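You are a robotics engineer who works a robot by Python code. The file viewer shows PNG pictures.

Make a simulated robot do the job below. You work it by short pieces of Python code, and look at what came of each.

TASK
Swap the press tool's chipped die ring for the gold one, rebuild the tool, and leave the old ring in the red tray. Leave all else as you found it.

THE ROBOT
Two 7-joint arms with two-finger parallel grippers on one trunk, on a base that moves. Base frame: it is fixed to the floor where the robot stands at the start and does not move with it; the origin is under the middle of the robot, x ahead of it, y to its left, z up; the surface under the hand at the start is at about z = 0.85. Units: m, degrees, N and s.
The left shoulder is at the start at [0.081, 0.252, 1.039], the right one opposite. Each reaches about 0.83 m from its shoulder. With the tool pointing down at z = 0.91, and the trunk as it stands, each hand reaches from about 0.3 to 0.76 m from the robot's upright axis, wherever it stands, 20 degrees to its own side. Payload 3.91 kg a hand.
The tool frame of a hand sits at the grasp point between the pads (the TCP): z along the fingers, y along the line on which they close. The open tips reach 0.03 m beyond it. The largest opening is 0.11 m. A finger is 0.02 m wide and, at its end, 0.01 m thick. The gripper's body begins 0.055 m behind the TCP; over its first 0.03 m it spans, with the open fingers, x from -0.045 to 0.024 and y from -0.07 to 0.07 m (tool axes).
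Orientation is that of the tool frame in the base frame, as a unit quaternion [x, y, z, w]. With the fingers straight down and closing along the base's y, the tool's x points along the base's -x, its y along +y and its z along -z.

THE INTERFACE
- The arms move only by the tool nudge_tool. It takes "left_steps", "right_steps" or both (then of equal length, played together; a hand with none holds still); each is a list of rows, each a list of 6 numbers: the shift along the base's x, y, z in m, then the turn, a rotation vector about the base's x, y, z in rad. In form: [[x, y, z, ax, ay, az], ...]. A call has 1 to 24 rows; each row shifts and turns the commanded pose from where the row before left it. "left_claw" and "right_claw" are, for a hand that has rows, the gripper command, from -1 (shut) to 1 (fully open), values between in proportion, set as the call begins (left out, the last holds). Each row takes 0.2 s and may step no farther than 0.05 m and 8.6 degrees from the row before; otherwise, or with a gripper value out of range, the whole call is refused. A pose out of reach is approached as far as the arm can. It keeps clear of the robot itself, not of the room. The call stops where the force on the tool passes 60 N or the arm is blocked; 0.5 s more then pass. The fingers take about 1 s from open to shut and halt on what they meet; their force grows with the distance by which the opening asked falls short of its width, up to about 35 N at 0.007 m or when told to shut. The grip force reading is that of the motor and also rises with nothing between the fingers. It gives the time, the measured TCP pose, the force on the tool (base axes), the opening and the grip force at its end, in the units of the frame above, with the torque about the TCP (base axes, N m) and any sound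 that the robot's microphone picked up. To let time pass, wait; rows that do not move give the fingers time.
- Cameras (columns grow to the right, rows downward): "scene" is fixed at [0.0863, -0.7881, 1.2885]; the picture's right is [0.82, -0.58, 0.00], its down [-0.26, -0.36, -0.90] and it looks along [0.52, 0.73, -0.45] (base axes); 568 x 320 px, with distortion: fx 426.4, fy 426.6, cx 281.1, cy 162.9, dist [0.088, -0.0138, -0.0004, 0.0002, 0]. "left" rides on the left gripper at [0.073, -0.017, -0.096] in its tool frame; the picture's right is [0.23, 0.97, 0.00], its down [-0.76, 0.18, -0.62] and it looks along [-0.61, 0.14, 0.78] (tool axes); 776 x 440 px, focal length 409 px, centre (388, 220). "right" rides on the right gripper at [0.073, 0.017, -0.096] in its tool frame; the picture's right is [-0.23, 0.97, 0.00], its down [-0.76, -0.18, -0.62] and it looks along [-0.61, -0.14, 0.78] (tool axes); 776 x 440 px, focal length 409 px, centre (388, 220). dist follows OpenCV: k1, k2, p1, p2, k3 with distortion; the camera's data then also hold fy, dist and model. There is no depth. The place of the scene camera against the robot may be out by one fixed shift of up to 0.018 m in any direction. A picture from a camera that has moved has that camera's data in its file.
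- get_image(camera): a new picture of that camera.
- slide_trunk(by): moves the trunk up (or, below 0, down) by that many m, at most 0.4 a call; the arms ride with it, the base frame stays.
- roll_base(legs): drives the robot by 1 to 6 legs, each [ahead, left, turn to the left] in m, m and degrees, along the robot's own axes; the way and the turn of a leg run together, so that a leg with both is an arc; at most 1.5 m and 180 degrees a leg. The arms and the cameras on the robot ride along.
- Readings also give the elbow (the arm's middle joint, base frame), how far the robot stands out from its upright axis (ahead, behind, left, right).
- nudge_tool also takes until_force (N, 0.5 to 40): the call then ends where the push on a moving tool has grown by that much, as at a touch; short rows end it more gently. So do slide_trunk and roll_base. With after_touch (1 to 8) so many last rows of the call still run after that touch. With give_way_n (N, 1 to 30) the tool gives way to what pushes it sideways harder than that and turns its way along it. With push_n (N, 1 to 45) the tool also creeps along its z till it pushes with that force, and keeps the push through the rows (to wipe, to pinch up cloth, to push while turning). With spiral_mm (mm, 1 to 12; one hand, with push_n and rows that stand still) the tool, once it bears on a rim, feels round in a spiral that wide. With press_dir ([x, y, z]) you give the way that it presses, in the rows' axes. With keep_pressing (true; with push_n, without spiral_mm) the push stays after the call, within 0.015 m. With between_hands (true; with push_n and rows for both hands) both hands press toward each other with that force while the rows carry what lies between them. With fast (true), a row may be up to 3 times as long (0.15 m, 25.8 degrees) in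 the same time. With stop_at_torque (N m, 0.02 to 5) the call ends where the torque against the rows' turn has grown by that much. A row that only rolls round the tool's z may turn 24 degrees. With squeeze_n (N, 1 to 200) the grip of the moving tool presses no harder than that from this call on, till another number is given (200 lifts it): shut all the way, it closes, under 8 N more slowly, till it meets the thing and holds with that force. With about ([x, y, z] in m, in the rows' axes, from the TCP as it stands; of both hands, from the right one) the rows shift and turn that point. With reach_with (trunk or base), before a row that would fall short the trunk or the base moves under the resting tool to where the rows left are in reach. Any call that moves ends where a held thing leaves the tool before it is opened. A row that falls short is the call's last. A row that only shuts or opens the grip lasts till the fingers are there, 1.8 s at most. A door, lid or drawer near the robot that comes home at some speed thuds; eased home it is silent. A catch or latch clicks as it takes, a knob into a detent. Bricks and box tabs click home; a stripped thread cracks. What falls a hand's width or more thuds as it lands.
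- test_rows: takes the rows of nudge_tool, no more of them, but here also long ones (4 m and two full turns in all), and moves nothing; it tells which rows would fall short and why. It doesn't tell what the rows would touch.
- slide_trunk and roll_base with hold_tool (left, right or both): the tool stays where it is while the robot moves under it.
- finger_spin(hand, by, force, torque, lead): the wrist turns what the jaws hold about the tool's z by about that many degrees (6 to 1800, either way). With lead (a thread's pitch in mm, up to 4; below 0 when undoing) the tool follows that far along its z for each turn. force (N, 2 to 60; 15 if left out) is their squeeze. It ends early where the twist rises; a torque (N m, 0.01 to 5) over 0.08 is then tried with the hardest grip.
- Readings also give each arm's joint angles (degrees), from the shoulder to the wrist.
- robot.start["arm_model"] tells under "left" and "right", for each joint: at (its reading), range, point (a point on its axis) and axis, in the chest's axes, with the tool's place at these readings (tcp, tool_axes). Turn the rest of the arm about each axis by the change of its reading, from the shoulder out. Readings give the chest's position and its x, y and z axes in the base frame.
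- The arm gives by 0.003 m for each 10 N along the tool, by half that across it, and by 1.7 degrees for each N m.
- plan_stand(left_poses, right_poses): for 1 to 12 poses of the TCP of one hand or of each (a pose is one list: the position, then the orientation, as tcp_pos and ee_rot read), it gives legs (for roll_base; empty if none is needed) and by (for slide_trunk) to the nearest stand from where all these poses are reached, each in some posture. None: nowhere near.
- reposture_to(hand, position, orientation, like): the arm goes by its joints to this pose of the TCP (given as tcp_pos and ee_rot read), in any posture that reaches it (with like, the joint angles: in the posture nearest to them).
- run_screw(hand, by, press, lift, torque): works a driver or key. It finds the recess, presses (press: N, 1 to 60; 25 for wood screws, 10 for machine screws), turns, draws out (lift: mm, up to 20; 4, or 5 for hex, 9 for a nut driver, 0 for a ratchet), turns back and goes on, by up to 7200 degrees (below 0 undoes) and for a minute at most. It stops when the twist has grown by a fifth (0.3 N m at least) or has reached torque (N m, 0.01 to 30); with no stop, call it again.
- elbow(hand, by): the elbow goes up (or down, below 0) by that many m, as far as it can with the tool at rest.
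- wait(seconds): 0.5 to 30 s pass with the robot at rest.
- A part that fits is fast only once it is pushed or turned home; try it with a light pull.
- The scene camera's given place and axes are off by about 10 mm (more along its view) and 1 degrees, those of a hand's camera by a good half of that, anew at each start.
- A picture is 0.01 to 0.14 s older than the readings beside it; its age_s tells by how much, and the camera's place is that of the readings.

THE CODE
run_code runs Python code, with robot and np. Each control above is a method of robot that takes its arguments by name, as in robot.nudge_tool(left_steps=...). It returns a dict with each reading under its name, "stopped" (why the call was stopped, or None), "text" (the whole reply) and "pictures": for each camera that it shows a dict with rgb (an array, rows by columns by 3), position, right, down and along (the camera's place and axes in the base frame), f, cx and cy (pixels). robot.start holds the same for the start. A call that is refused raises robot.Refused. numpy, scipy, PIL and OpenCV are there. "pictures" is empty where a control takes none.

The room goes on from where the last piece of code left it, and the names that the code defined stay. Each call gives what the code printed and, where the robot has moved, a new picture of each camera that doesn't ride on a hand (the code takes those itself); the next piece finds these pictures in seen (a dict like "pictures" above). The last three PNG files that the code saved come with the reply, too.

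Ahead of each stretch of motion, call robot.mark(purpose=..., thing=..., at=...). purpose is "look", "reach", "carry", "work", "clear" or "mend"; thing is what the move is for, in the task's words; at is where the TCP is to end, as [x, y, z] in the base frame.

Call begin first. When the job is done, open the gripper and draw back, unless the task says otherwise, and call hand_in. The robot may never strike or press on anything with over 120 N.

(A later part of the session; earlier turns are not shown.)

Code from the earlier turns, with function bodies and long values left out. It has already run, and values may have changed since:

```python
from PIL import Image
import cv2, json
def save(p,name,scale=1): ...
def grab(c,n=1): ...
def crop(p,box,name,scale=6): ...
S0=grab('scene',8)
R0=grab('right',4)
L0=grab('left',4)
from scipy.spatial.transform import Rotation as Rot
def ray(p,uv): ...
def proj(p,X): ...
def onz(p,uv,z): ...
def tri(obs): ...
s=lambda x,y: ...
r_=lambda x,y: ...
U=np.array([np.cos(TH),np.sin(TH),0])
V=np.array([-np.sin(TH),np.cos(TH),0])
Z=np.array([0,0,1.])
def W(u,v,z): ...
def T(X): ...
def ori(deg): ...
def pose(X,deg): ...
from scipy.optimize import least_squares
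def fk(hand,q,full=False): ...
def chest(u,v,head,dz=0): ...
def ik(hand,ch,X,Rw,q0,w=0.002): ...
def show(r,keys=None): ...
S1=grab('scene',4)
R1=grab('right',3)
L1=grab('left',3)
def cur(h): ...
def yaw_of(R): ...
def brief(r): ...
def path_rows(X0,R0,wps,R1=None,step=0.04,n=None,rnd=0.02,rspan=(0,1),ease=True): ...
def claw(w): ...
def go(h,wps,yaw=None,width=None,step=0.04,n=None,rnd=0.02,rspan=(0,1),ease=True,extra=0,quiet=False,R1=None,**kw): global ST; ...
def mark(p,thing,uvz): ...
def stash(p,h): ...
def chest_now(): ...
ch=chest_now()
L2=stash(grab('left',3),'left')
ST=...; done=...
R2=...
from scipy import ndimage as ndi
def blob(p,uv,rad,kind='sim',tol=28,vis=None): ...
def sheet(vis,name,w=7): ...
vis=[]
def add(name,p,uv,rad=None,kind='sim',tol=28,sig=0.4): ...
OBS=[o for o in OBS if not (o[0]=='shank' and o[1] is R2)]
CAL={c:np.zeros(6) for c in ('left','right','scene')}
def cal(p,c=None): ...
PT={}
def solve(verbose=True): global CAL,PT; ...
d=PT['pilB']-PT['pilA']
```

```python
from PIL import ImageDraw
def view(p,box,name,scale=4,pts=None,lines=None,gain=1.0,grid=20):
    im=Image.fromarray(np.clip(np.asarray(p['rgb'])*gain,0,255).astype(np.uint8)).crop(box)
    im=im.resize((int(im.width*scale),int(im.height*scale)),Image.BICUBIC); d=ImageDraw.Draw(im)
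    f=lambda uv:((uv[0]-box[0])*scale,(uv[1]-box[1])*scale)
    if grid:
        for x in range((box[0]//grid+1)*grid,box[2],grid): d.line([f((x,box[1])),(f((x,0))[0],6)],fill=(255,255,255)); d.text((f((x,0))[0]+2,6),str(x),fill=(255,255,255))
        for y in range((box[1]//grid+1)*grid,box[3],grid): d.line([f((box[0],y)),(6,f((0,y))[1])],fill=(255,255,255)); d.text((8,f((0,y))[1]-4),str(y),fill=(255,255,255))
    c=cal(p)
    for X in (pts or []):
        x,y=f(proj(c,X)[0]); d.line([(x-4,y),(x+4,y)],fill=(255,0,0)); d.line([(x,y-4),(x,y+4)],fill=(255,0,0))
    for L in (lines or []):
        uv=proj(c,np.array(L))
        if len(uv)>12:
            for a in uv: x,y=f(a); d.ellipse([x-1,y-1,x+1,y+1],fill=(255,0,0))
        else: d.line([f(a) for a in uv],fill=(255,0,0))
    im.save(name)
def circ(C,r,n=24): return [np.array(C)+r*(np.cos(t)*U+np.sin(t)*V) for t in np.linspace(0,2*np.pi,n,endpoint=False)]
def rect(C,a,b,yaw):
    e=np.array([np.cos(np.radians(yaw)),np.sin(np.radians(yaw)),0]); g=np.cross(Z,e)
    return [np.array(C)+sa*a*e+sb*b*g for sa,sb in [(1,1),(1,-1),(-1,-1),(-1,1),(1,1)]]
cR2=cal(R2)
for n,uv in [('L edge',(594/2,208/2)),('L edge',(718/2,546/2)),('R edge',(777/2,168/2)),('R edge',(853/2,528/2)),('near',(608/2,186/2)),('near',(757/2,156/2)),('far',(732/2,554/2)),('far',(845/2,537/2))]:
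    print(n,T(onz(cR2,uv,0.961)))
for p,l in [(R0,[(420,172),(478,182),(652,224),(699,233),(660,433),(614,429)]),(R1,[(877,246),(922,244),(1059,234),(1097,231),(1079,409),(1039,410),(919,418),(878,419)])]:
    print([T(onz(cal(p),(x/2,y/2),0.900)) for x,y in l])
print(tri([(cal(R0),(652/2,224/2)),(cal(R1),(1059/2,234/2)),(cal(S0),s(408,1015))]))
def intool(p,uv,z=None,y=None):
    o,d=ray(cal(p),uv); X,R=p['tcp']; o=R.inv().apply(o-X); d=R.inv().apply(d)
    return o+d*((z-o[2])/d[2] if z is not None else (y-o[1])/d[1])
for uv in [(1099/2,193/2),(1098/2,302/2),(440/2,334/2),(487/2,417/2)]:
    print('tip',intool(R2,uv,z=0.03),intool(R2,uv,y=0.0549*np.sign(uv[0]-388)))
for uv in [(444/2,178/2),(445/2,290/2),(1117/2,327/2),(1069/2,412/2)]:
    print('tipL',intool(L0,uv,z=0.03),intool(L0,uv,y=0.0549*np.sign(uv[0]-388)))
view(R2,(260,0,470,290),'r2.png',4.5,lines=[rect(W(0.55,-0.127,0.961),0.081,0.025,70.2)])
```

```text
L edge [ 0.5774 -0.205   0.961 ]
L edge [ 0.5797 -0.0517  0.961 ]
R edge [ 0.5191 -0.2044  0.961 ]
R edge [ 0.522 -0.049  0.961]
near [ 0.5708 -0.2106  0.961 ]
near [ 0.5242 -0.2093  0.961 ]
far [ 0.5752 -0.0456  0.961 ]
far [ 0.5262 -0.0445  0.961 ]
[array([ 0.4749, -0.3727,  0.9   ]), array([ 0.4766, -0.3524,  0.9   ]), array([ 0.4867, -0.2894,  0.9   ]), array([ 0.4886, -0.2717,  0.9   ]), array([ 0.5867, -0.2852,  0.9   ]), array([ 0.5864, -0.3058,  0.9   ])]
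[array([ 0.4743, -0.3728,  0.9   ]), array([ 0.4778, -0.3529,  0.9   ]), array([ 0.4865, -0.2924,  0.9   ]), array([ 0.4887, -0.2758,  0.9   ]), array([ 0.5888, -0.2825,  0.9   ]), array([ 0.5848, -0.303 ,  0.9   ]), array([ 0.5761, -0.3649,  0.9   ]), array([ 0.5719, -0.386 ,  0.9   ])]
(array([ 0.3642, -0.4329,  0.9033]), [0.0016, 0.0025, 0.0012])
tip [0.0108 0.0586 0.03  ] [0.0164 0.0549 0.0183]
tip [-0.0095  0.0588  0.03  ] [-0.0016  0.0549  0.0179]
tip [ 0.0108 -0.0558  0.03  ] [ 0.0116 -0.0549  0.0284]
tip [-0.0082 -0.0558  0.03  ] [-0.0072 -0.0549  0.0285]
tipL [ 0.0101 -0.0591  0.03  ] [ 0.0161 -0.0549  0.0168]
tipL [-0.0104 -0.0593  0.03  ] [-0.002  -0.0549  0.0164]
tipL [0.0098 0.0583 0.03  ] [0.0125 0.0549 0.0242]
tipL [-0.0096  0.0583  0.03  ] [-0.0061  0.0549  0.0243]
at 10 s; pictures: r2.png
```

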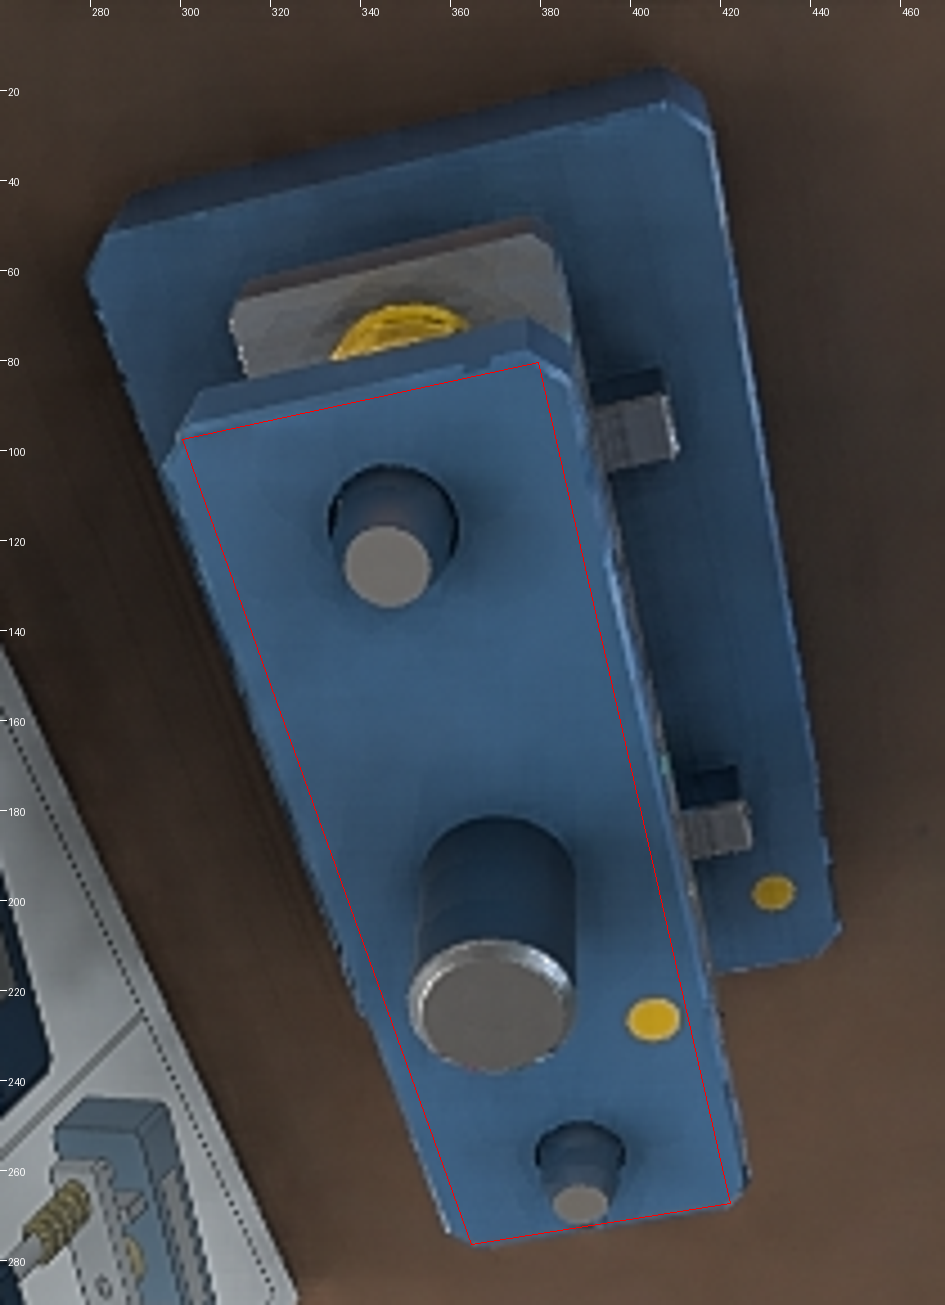

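```python
YAW=70.1
mark('reach','top plate',(0.550,-0.127,0.962))
go('right',[(0.550,-0.127,1.035),(0.550,-0.127,0.962)],yaw=YAW,width=0.085,step=0.03,rnd=0.03)
def shot(h,n=3):
    p=grab(h,n); p['cam']=h
    if h!='scene': stash(p,h)
    return p
R3=shot('right'); view(R3,(0,0,776,440),'right.png',2,lines=[rect(W(0.55,-0.127,0.961),0.0825,0.029,70.1)],pts=[PT['dotTop'],PT['pilA'],PT['pilB']],grid=50)
```

```text
stopped: None | t 12.4
  left uvz [0.591  0.2888 1.0283] yaw -109.22 axis [-0.0007 -0.0044] F [-0.4  0.2  0.1] M [ 0.01  0.01 -0.01] w 0.0603 gf 0.0 q [ 131.   50.  -83.   91.   98. -105.  -48.]
  right uvz [ 0.5493 -0.1279  0.9639] yaw 70.21 axis [-0.004  -0.0021] F [-0.3  0.1 -0.7] M [-0.    0.01 -0.04] w 0.0851 gf 0.0 q [134.  29. -95. 101. 101. -89. -17.]
  > right joints allow a turn about the tool's z of: [190.0, -150.0]
at 12 s; pictures: scene, right.png
```

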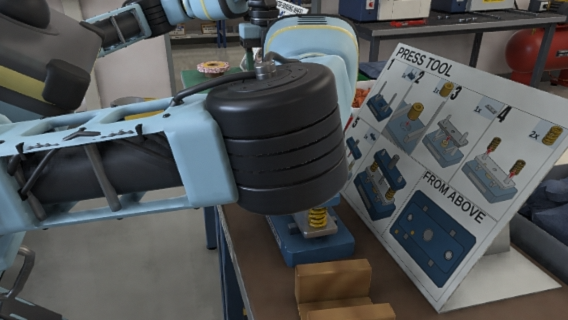

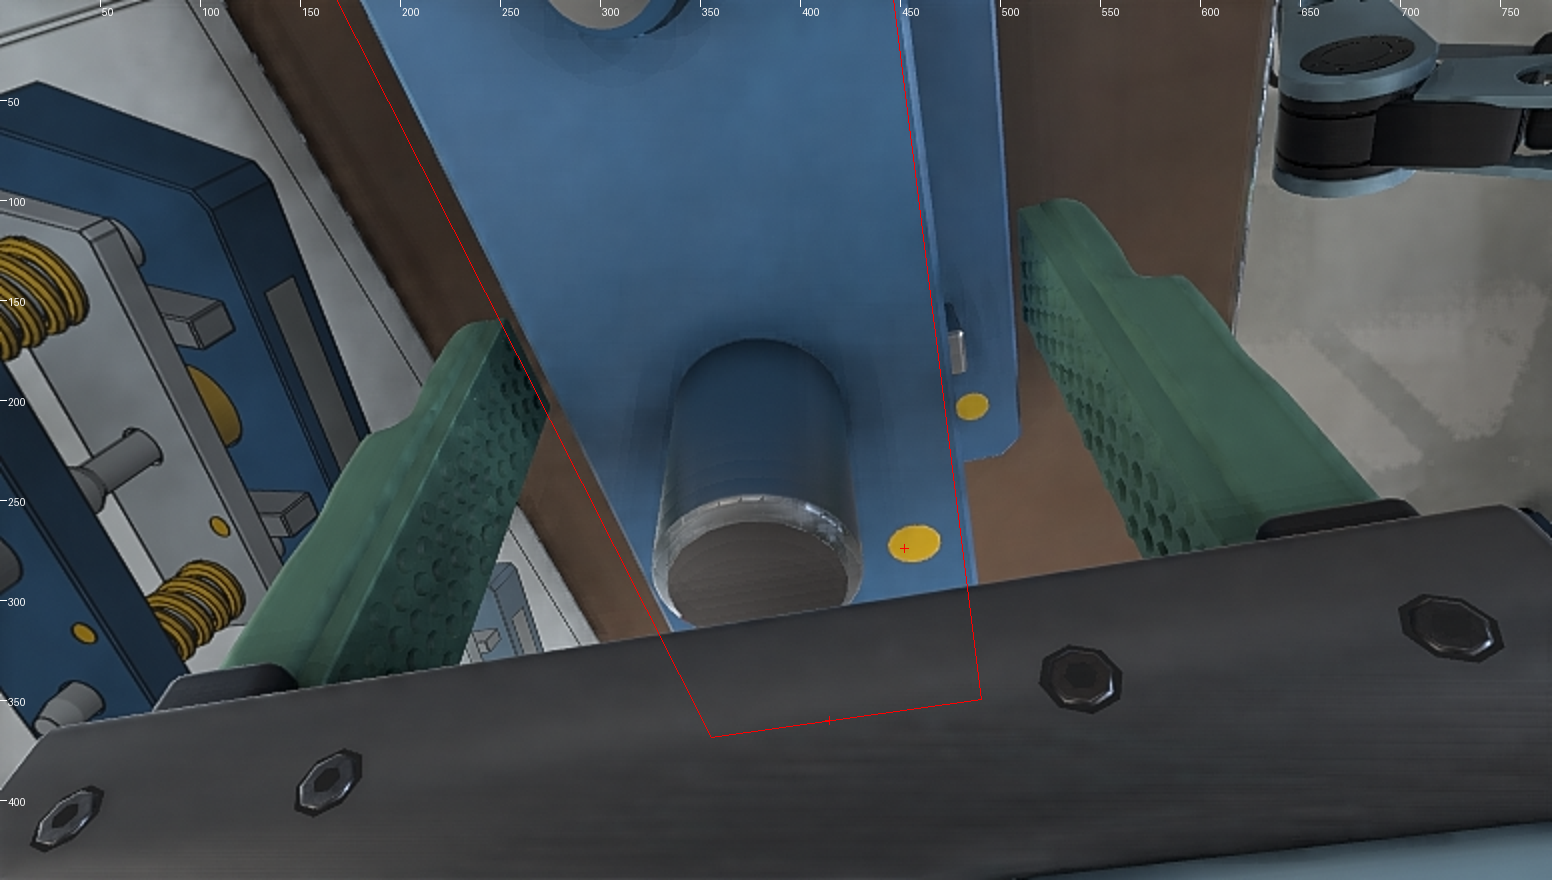

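```python
vis=[]
add('dotTop',R3,(457,272),20,'yellow'); add('dotBase',R3,(486,203),13,'yellow')
solve()
for zt in (0.003,0.006):
  print(zt,[intool(R3,(x/2,y/2),z=zt) for x,y in [(362,0),(672,628),(912,0),(977,583)]])
for uv in [(1020/2,208/2),(1023/2,318/2),(507/2,320/2),(549/2,410/2)]:
    print('tip',intool(R3,uv,z=0.03),intool(R3,uv,z=0.025))
print('shank base near', intool(R3,(755/2,338/2),z=0.004))
view(R3,(200,80,560,330),'r3.png',4)
```

```text
dotTop right [457.23 271.77] [17.9 25.8]
dotBase right [486.11 203.29] [12.5 16.1]
left [-4.   3.3  1.2] [ 0.38  0.16 -0.07] sd [1.2 2.1 2.4] [0.26 0.2  0.12]
right [0.4 2.6 3.1] [0.28 0.75 0.2 ] sd [0.5 1.9 2.3] [0.08 0.07 0.09]
scene [ 1.7 -4.7 20.4] [-0.01 -0.18  0.3 ] sd [2.8 4.4 2.8] [0.27 0.21 0.22]
dotTop [ 0.5303 -0.0935  0.9628] sd [0.4 0.4 3. ] res [0.9, 0.3, 0.1, 0.2, 0.3]
dotStr [ 0.5301 -0.0945  0.9098] sd [1.3 0.9 3.3] res [0.6, 0.7, 0.7]
dotBase [ 0.5075 -0.0564  0.8815] sd [0.4 1.1 3.3] res [0.2, 0.0, 0.1]
pilA [ 0.5485 -0.1892  0.9762] sd [0.4 0.4 3. ] res [0.2, 0.1, 0.2, 0.2]
pilB [ 0.5496 -0.0656  0.9754] sd [0.6 0.4 3.1] res [1.1, 0.1, 0.2, 0.4]
shank [ 0.5489 -0.1275  0.9966] sd [1.1 1.5 3.5] res [0.2, 0.1]
cdot1 [ 0.6693 -0.2172  0.8881] sd [0.8 0.5 3.1] res [0.2, 0.2, 0.1, 0.2]
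cdot2 [ 0.6779 -0.2444  0.9031] sd [0.8 0.5 3.1] res [0.1, 0.1, 0.1, 0.1]
cshank [ 0.6854 -0.2704  0.915 ] sd [0.8 0.6 3. ] res [0.4, 0.3, 0.2, 0.2]
gold [0.6176 0.2737 0.8706] sd [0.5 0.6 3.3] res [3.8, 0.4, 0.6, 0.2]
0.003 [array([ 0.0601, -0.0282,  0.003 ]), array([-0.0479, -0.0273,  0.003 ]), array([0.047 , 0.0292, 0.003 ]), array([-0.0487,  0.0293,  0.003 ])]
0.006 [array([ 0.0599, -0.0296,  0.006 ]), array([-0.0515, -0.0287,  0.006 ]), array([0.0463, 0.0295, 0.006 ]), array([-0.0523,  0.0297,  0.006 ])]
tip [0.0077 0.0456 0.03  ] [0.0101 0.0445 0.025 ]
tip [-0.0129  0.0453  0.03  ] [-0.0097  0.0442  0.025 ]
tip [ 0.0072 -0.0426  0.03  ] [ 0.0097 -0.0402  0.025 ]
tip [-0.0127 -0.0431  0.03  ] [-0.0094 -0.0407  0.025 ]
shank base near [0.0092 0.0026 0.004 ]
at 12 s; pictures: r3.png
```

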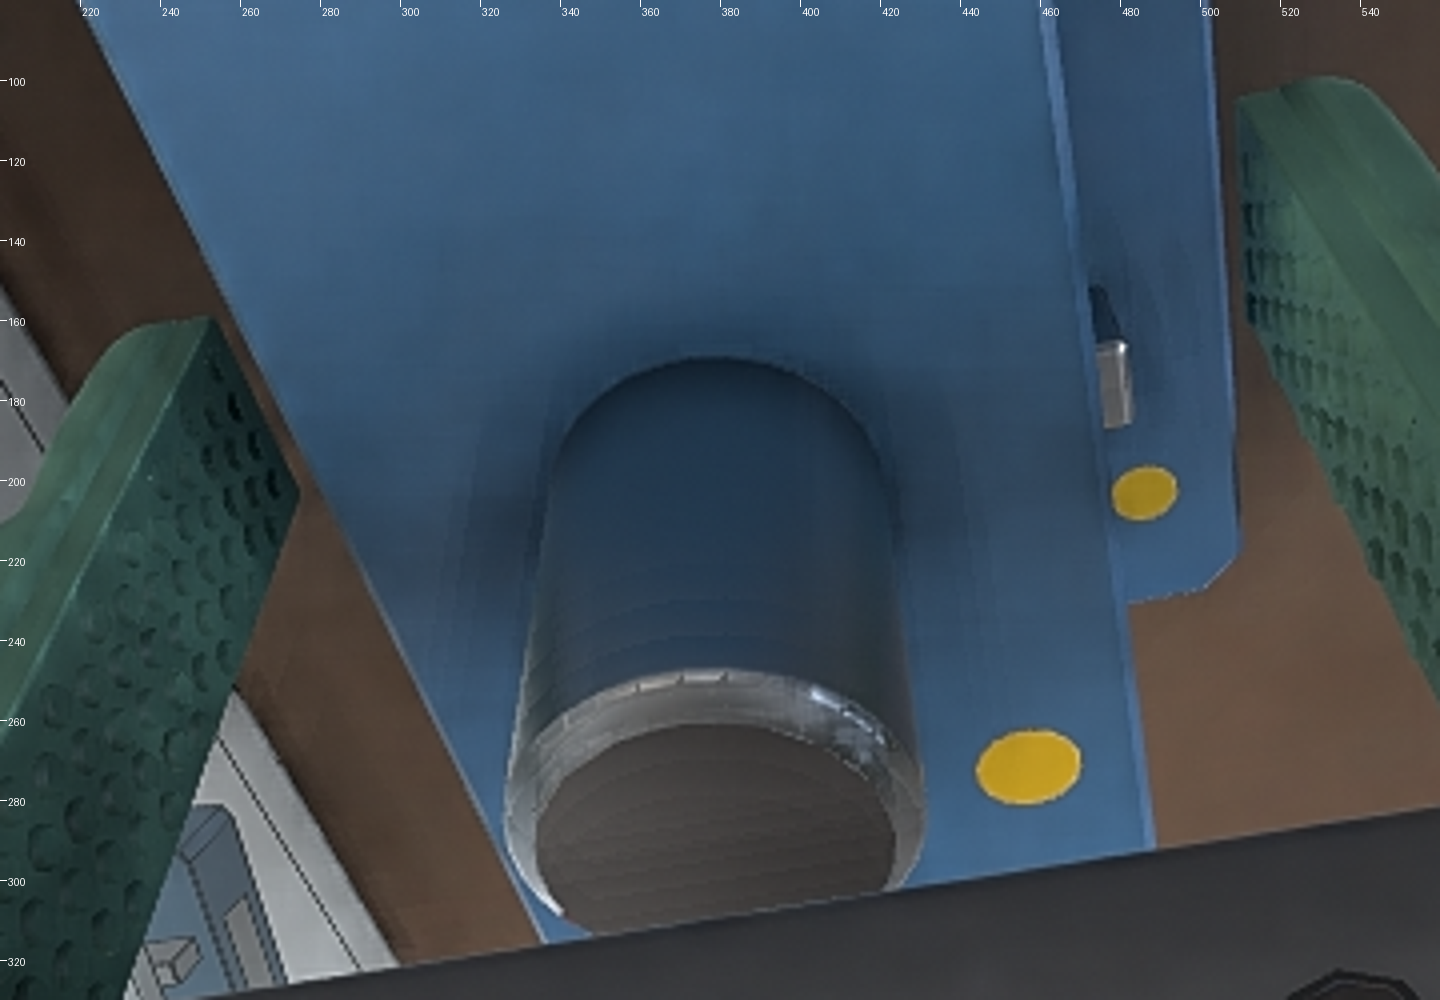

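```python
def grip(h,width=0.0,n=1,**kw):
    global ST
    ST=robot.nudge_tool(**{h+'_steps':[[0.]*6]*n,h+'_claw':claw(width)},**kw); brief(ST); return ST
mark('reach','top plate',(0.5493,-0.1279,0.9635))
grip('right')
R4=shot('right'); view(R4,(0,0,776,440),'right.png',2,grid=50)
G_top=cur('right')
```

```text
stopped: None | t 13.4
  left uvz [0.5914 0.2889 1.0285] yaw -109.22 axis [-0.0007 -0.0044] F [ 0.2 -0.3 -1.1] M [-0.01  0.03  0.03] w 0.0603 gf 0.0 q [ 131.   50.  -83.   91.   98. -105.  -48.]
  right uvz [ 0.5513 -0.1267  0.9639] yaw 70.21 axis [-0.0016  0.0012] F [ 2.8 -0.3 -0.2] M [-0.05  0.06  0.03] w 0.0578 gf 35.0 q [134.  29. -95. 101. 101. -89. -17.]
  > left_mean force: [0.1, -0.04, 0.04]
  > right_mean force: [1.28, -0.63, 0.11]
  > right joints allow a turn about the tool's z of: [190.0, -150.0]
at 13 s; pictures: scene, right.png
```

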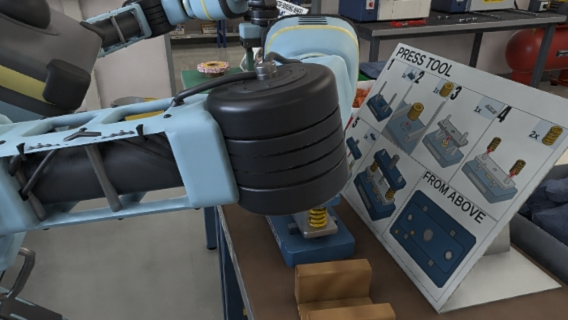

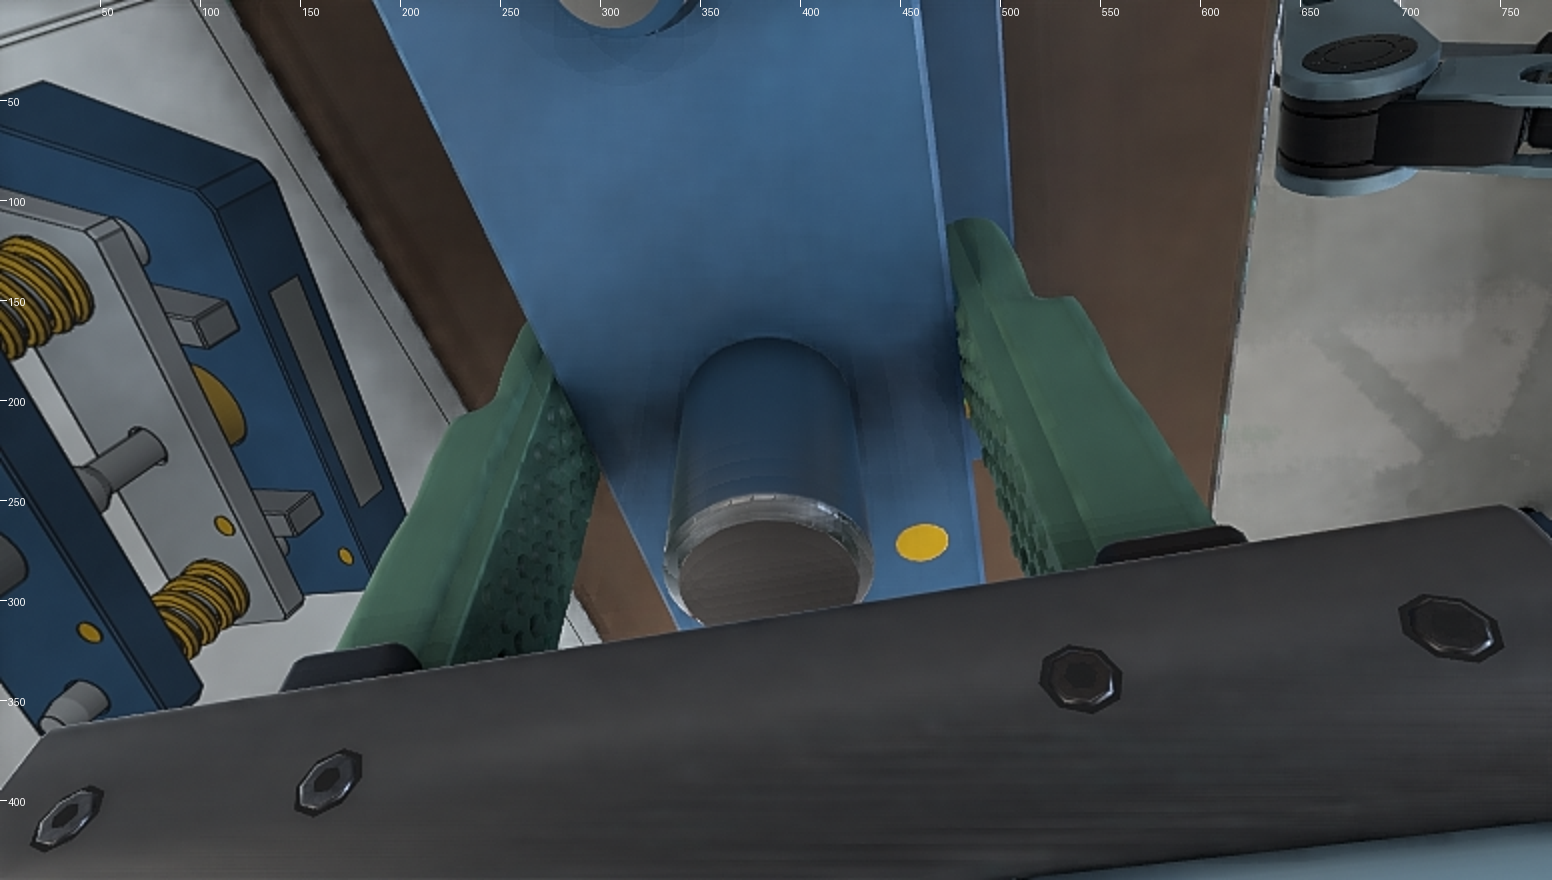

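```python
def rel(h,steps,width=None,quiet=False,**kw):
    global ST
    rows=[[float(x) for x in np.r_[W(*s_[:3]),(W(*s_[3:]) if len(s_)>3 else np.zeros(3))]] for s_ in steps]
    a={h+'_steps':rows}
    if width is not None: a[h+'_claw']=claw(width)
    ST=robot.nudge_tool(**a,**kw)
    if not quiet: brief(ST)
    return ST
mark('carry','top plate',(0.5513,-0.1267,1.054))
rel('right',[(0,0,d) for d in (0.004,0.006,0.008,0.008,0.008,0.012,0.016,0.016,0.012)],until_force=28)
R5=shot('right'); S5=shot('scene'); view(R5,(0,0,776,440),'right.png',2,grid=50); view(S5,(220,90,420,320),'scene.png',4)
```

```text
stopped: None | t 18.2
  left uvz [0.5912 0.2878 1.0288] yaw -109.22 axis [-0.0007 -0.0044] F [0.7 0.8 0.4] M [-0.02 -0.01 -0.01] w 0.0603 gf 0.1 q [ 131.   50.  -83.   91.   98. -105.  -48.]
  right uvz [ 0.5485 -0.1256  1.0537] yaw 70.21 axis [-0.004  -0.0021] F [ -0.7   1.4 -13. ] M [-0.02 -0.02  0.03] w 0.0578 gf 35.3 q [140.  27. -89.  96. 109. -98. -19.]
  > right joints allow a turn about the tool's z of: [200.0, -150.0]
at 18 s; pictures: scene, right.png, scene.png
```

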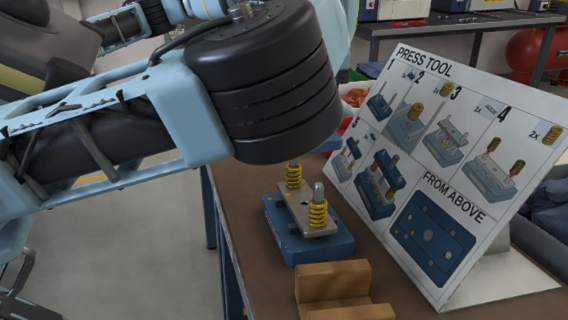

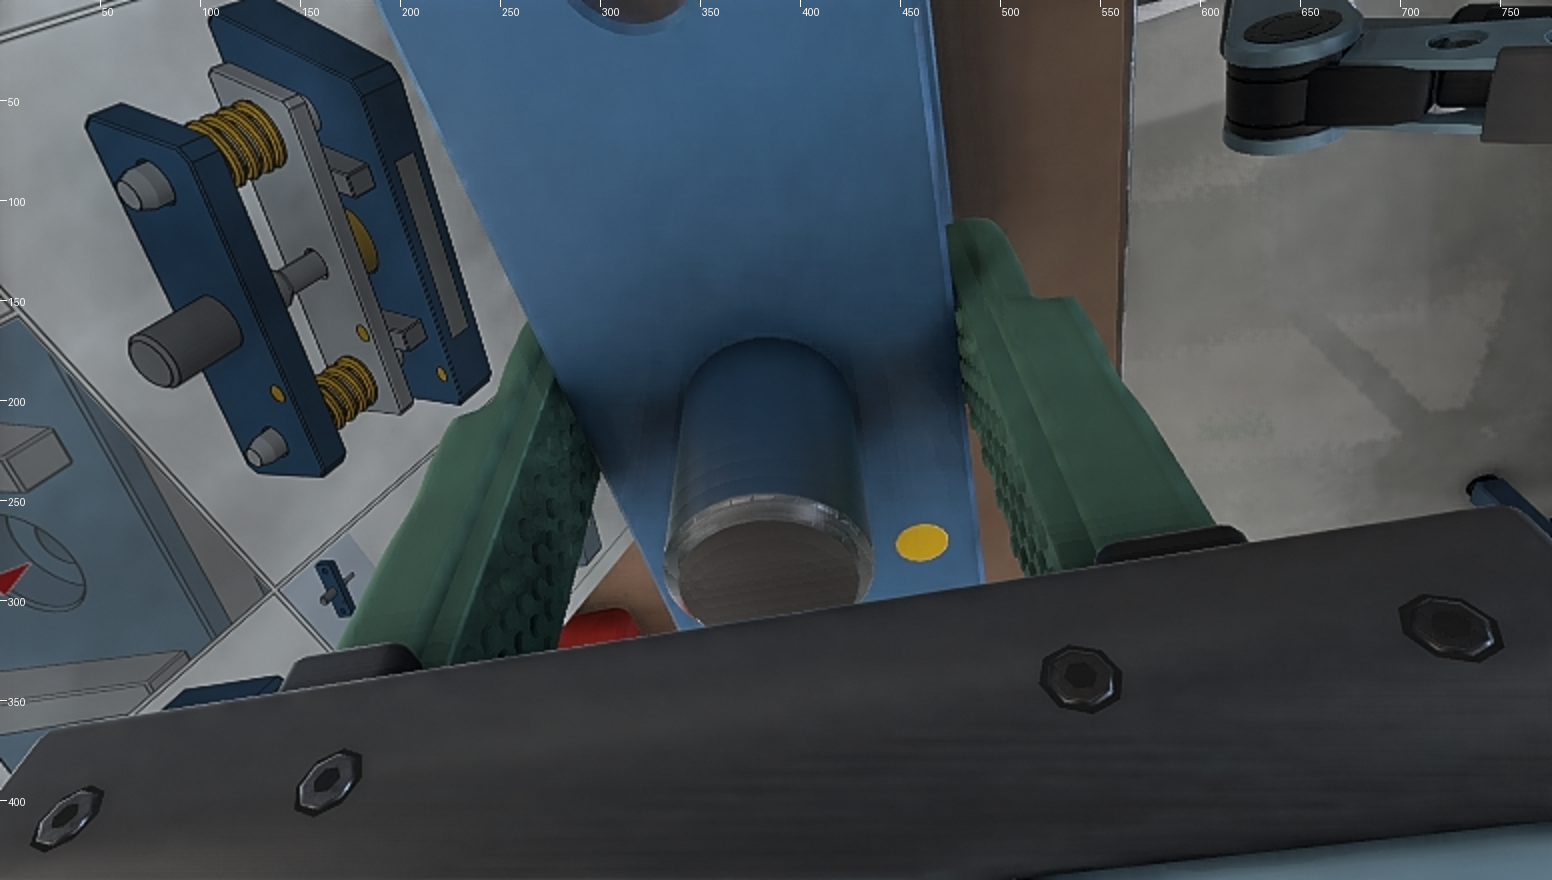

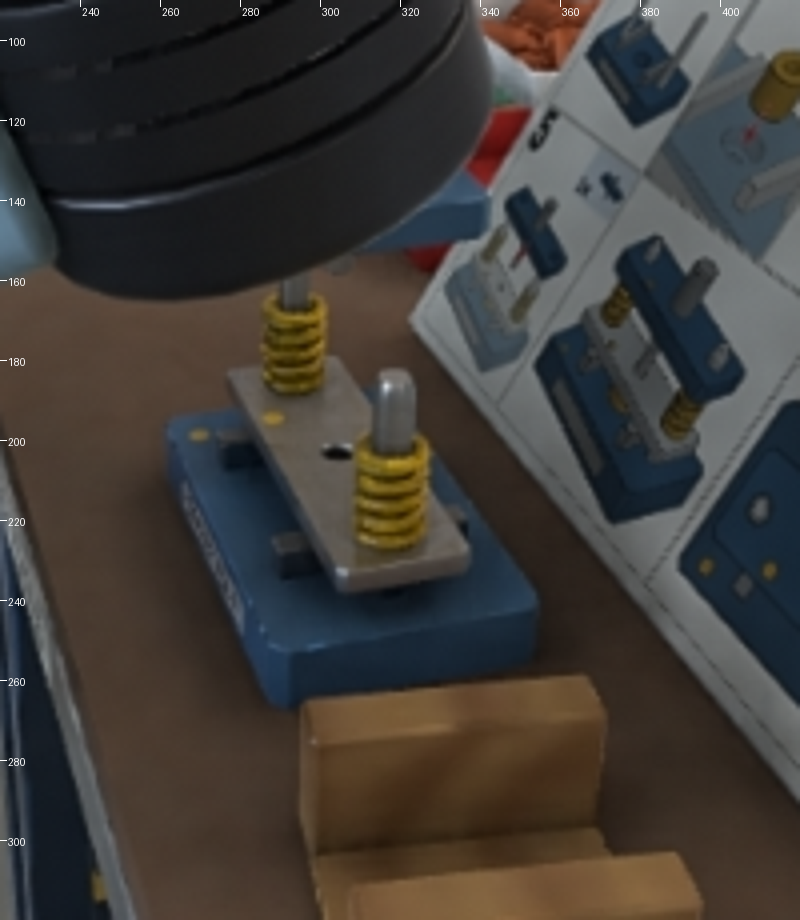

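```python
mark('carry','top plate',(0.532,-0.328,0.919))
go('right',[(0.532,-0.328,1.056),(0.532,-0.328,0.934)],step=0.035,rnd=0.04)
S6=shot('scene'); view(S6,(220,150,440,320),'scene.png',4)
R6=shot('right'); view(R6,(0,0,776,440),'right.png',2,grid=50)
```

```text
stopped: None | t 20.6
  left uvz [0.5913 0.2873 1.0293] yaw -109.12 axis [-0.0028 -0.0005] F [ 0.8 -0.6 -0.7] M [ 0.    0.02 -0.01] w 0.0603 gf 0.0 q [ 132.   50.  -83.   91.   98. -106.  -48.]
  right uvz [ 0.5318 -0.3308  0.9334] yaw 70.21 axis [-0.0016  0.0012] F [  0.1  -0.3 -14. ] M [-0.04  0.01  0.01] w 0.0578 gf 34.8 q [131.  60. -96. 112.  96. -91. -37.]
  > right joints allow a turn about the tool's z of: [210.0, -130.0]
at 21 s; pictures: scene, scene.png, right.png
```

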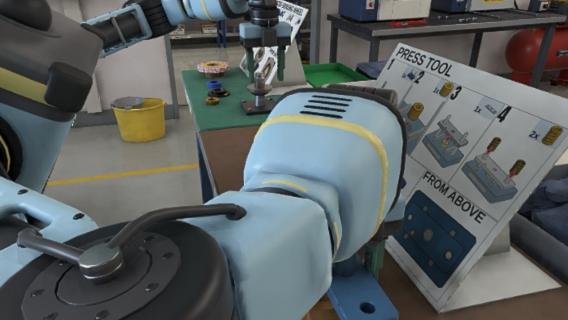

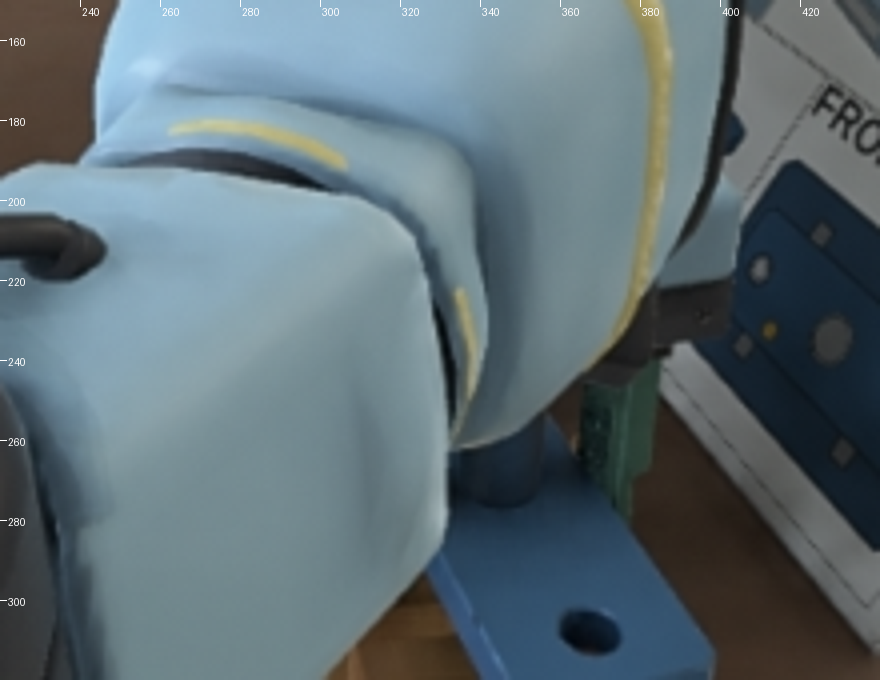

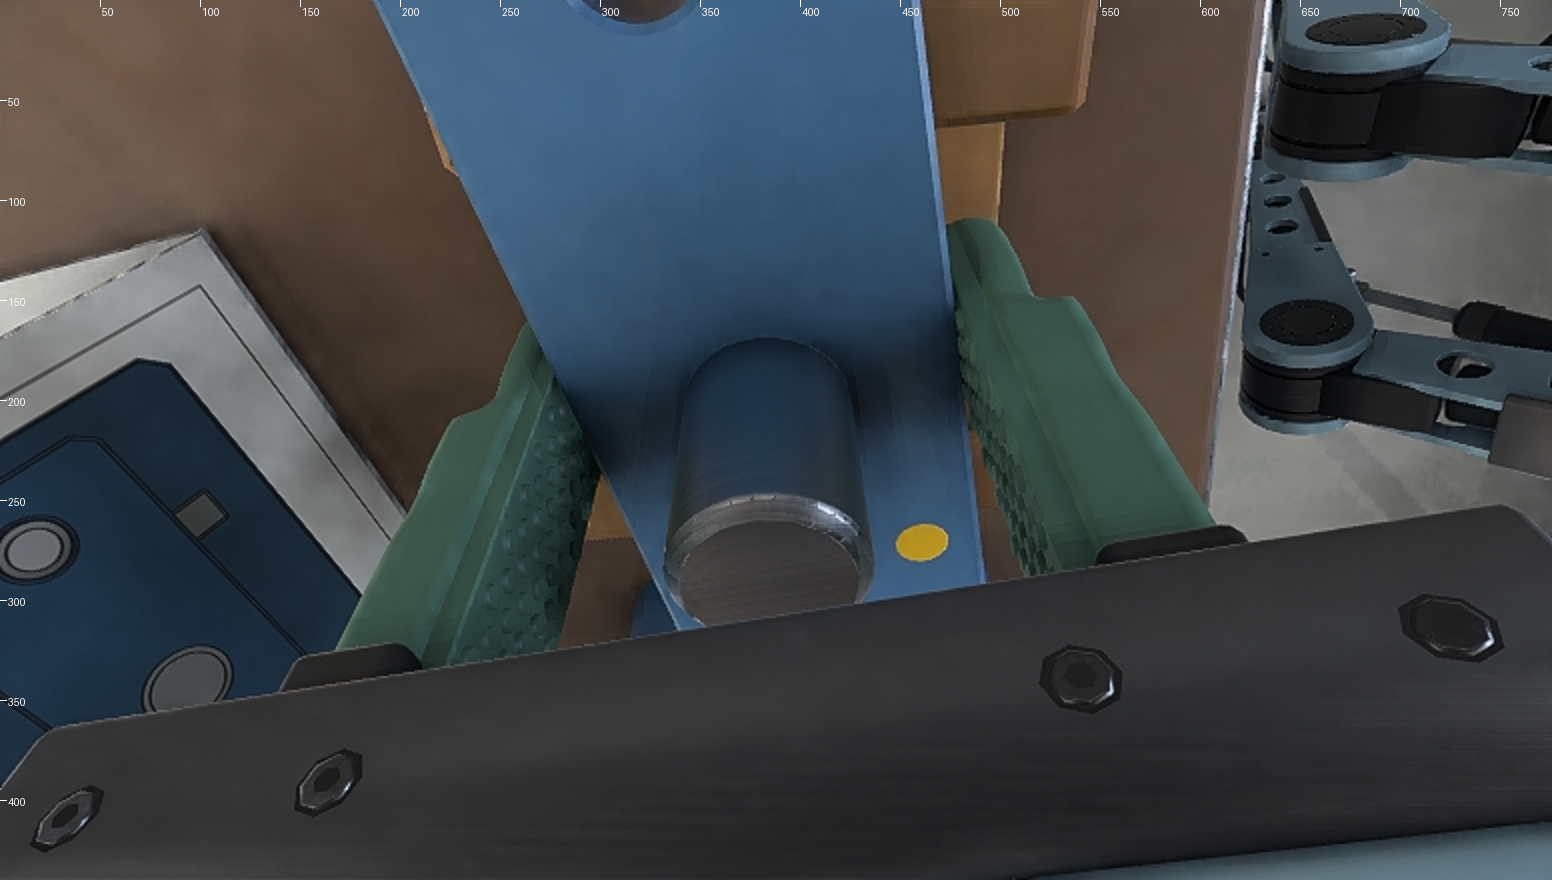

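```python
print([T(onz(cal(R6),(x/2,y/2),0.901)) for x,y in [(1082,104),(940,116),(445,168)]])
rel('right',[(0,0.001,-0.005),(0,0.001,-0.004)]+[(0,0,-0.002)]*8,until_force=9)
R7=shot('right'); view(R7,(0,0,776,440),'right.png',2,grid=50)
```

```text
[array([ 0.4766, -0.3515,  0.901 ]), array([ 0.4979, -0.355 ,  0.901 ]), array([ 0.5749, -0.3659,  0.901 ])]
stopped: stopped in row 6 (right hand): the force on the tool changed by as much as was asked; the commanded pose now lies on the row's line, as far along as the tool got | t 22.4
  left uvz [0.5911 0.2875 1.0289] yaw -109.22 axis [-0.004  -0.0021] F [-0.1  1.5  0.1] M [-0.02  0.02 -0.03] w 0.0603 gf 0.0 q [ 132.   50.  -83.   91.   98. -106.  -48.]
  right uvz [ 0.5325 -0.328   0.9221] yaw 70.21 axis [-0.0044  0.0007] F [  0.7   1.1 -10.7] M [-0.05  0.03 -0.01] w 0.0578 gf 34.9 q [130.  60. -96. 112.  95. -90. -37.]
  > right joints allow a turn about the tool's z of: [210.0, -130.0]
  > stopped in row 6 (right hand): the force on the tool changed by as much as was asked; the commanded pose now lies on the row's line, as far along as the tool got
at 22 s; pictures: scene, right.png
```

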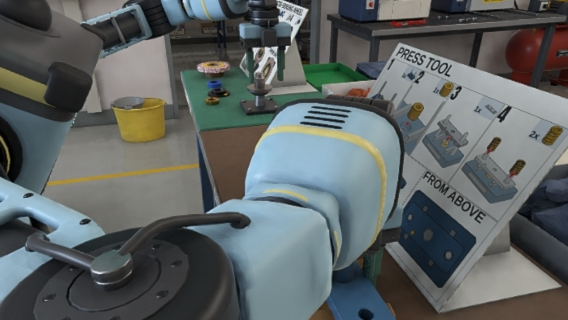

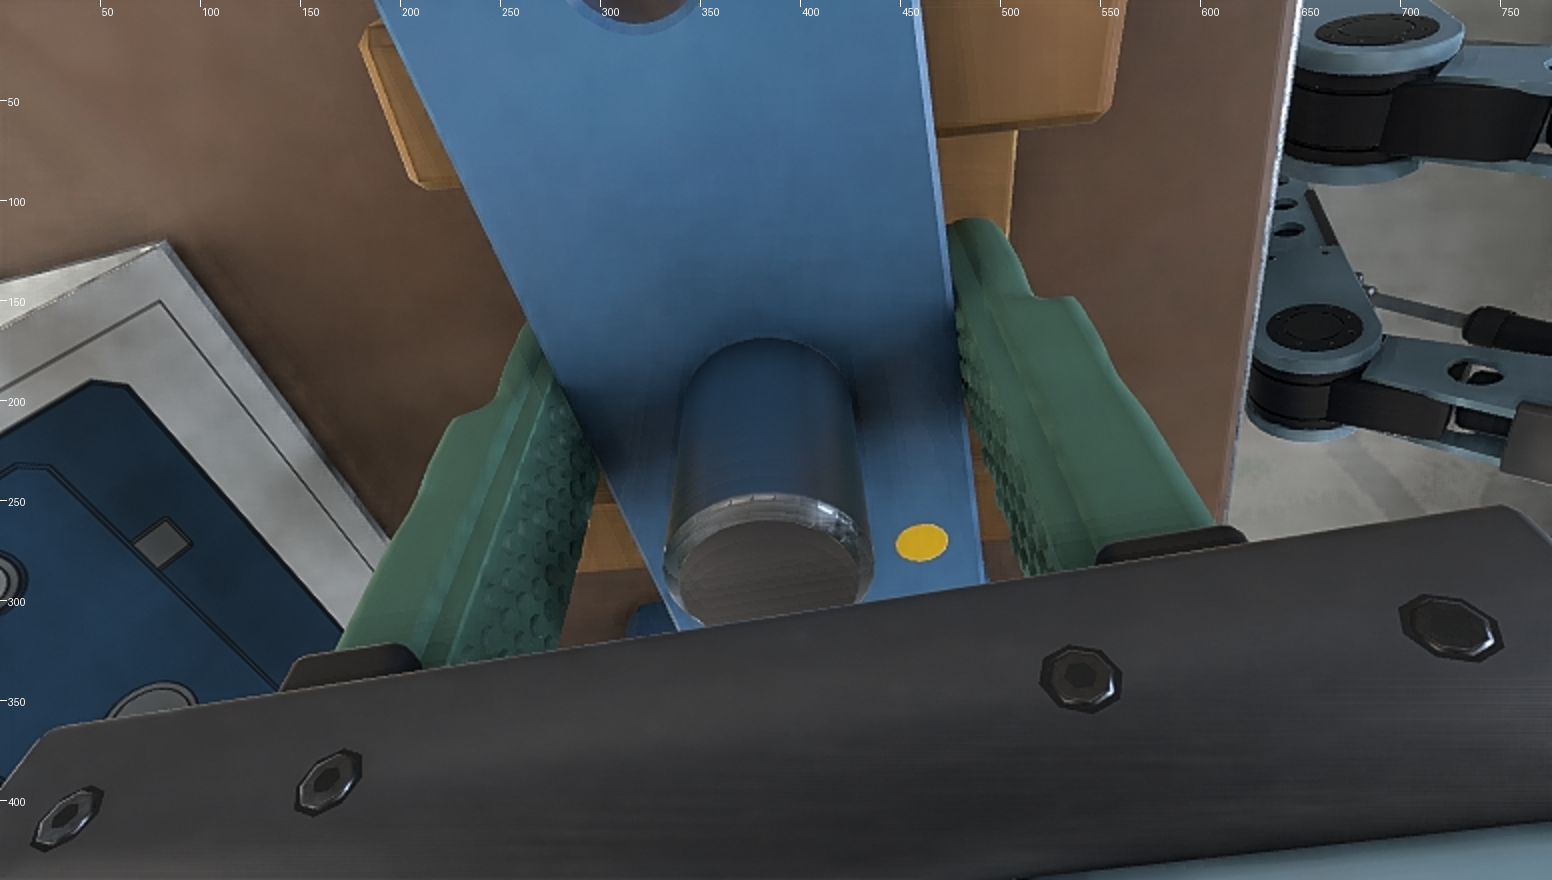

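```python
P_top=cur('right')
mark('clear','top plate',(0.5325,-0.328,1.0))
grip('right',0.078)
R8=shot('right')
mark('reach','spring',(0.549,-0.195,1.005))
go('right',[(0.5325,-0.328,1.01),(0.549,-0.195,1.005)],step=0.035,rnd=0.03)
R9=shot('right'); view(R9,(0,0,776,440),'right.png',2,grid=50,pts=[PT['pilA'],PT['pilB'],PT['dotStr'],PT['dotBase']])
view(R8,(0,0,776,440),'r8.png',1.5,grid=50)
```

```text
stopped: None | t 23.7
  left uvz [0.591  0.288  1.0292] yaw -109.22 axis [-0.0023 -0.0033] F [-0.5  0.7 -0.5] M [ 0.02 -0.03  0.01] w 0.0603 gf 0.1 q [ 132.   50.  -83.   91.   98. -106.  -48.]
  right uvz [ 0.533  -0.3286  0.9214] yaw 70.21 axis [-0.0044  0.0007] F [ 0.6 -0.4 -0.1] M [ 0.01 -0.03  0.01] w 0.0777 gf 0.1 q [129.  60. -96. 112.  95. -90. -37.]
  > left_mean force: [-0.01, 0.05, 0.09]
  > right_mean force: [0.16, -0.04, -2.08]
  > right joints allow a turn about the tool's z of: [210.0, -130.0]
stopped: None | t 25.7
  left uvz [0.591  0.288  1.0293] yaw -109.22 axis [-0.004  -0.0021] F [-0.5  0.3 -0.2] M [ 0.   -0.01 -0.02] w 0.0603 gf 0.2 q [ 132.   50.  -83.   91.   98. -106.  -48.]
  right uvz [ 0.5502 -0.1917  1.0069] yaw 70.05 axis [-0.0028 -0.0004] F [-0.3  0.1 -0.1] M [-0.   -0.02 -0.01] w 0.0777 gf 0.0 q [136.  38. -90. 103. 104. -96. -23.]
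  > right joints allow a turn about the tool's z of: [200.0, -150.0]
at 26 s; pictures: scene, right.png, r8.png
```

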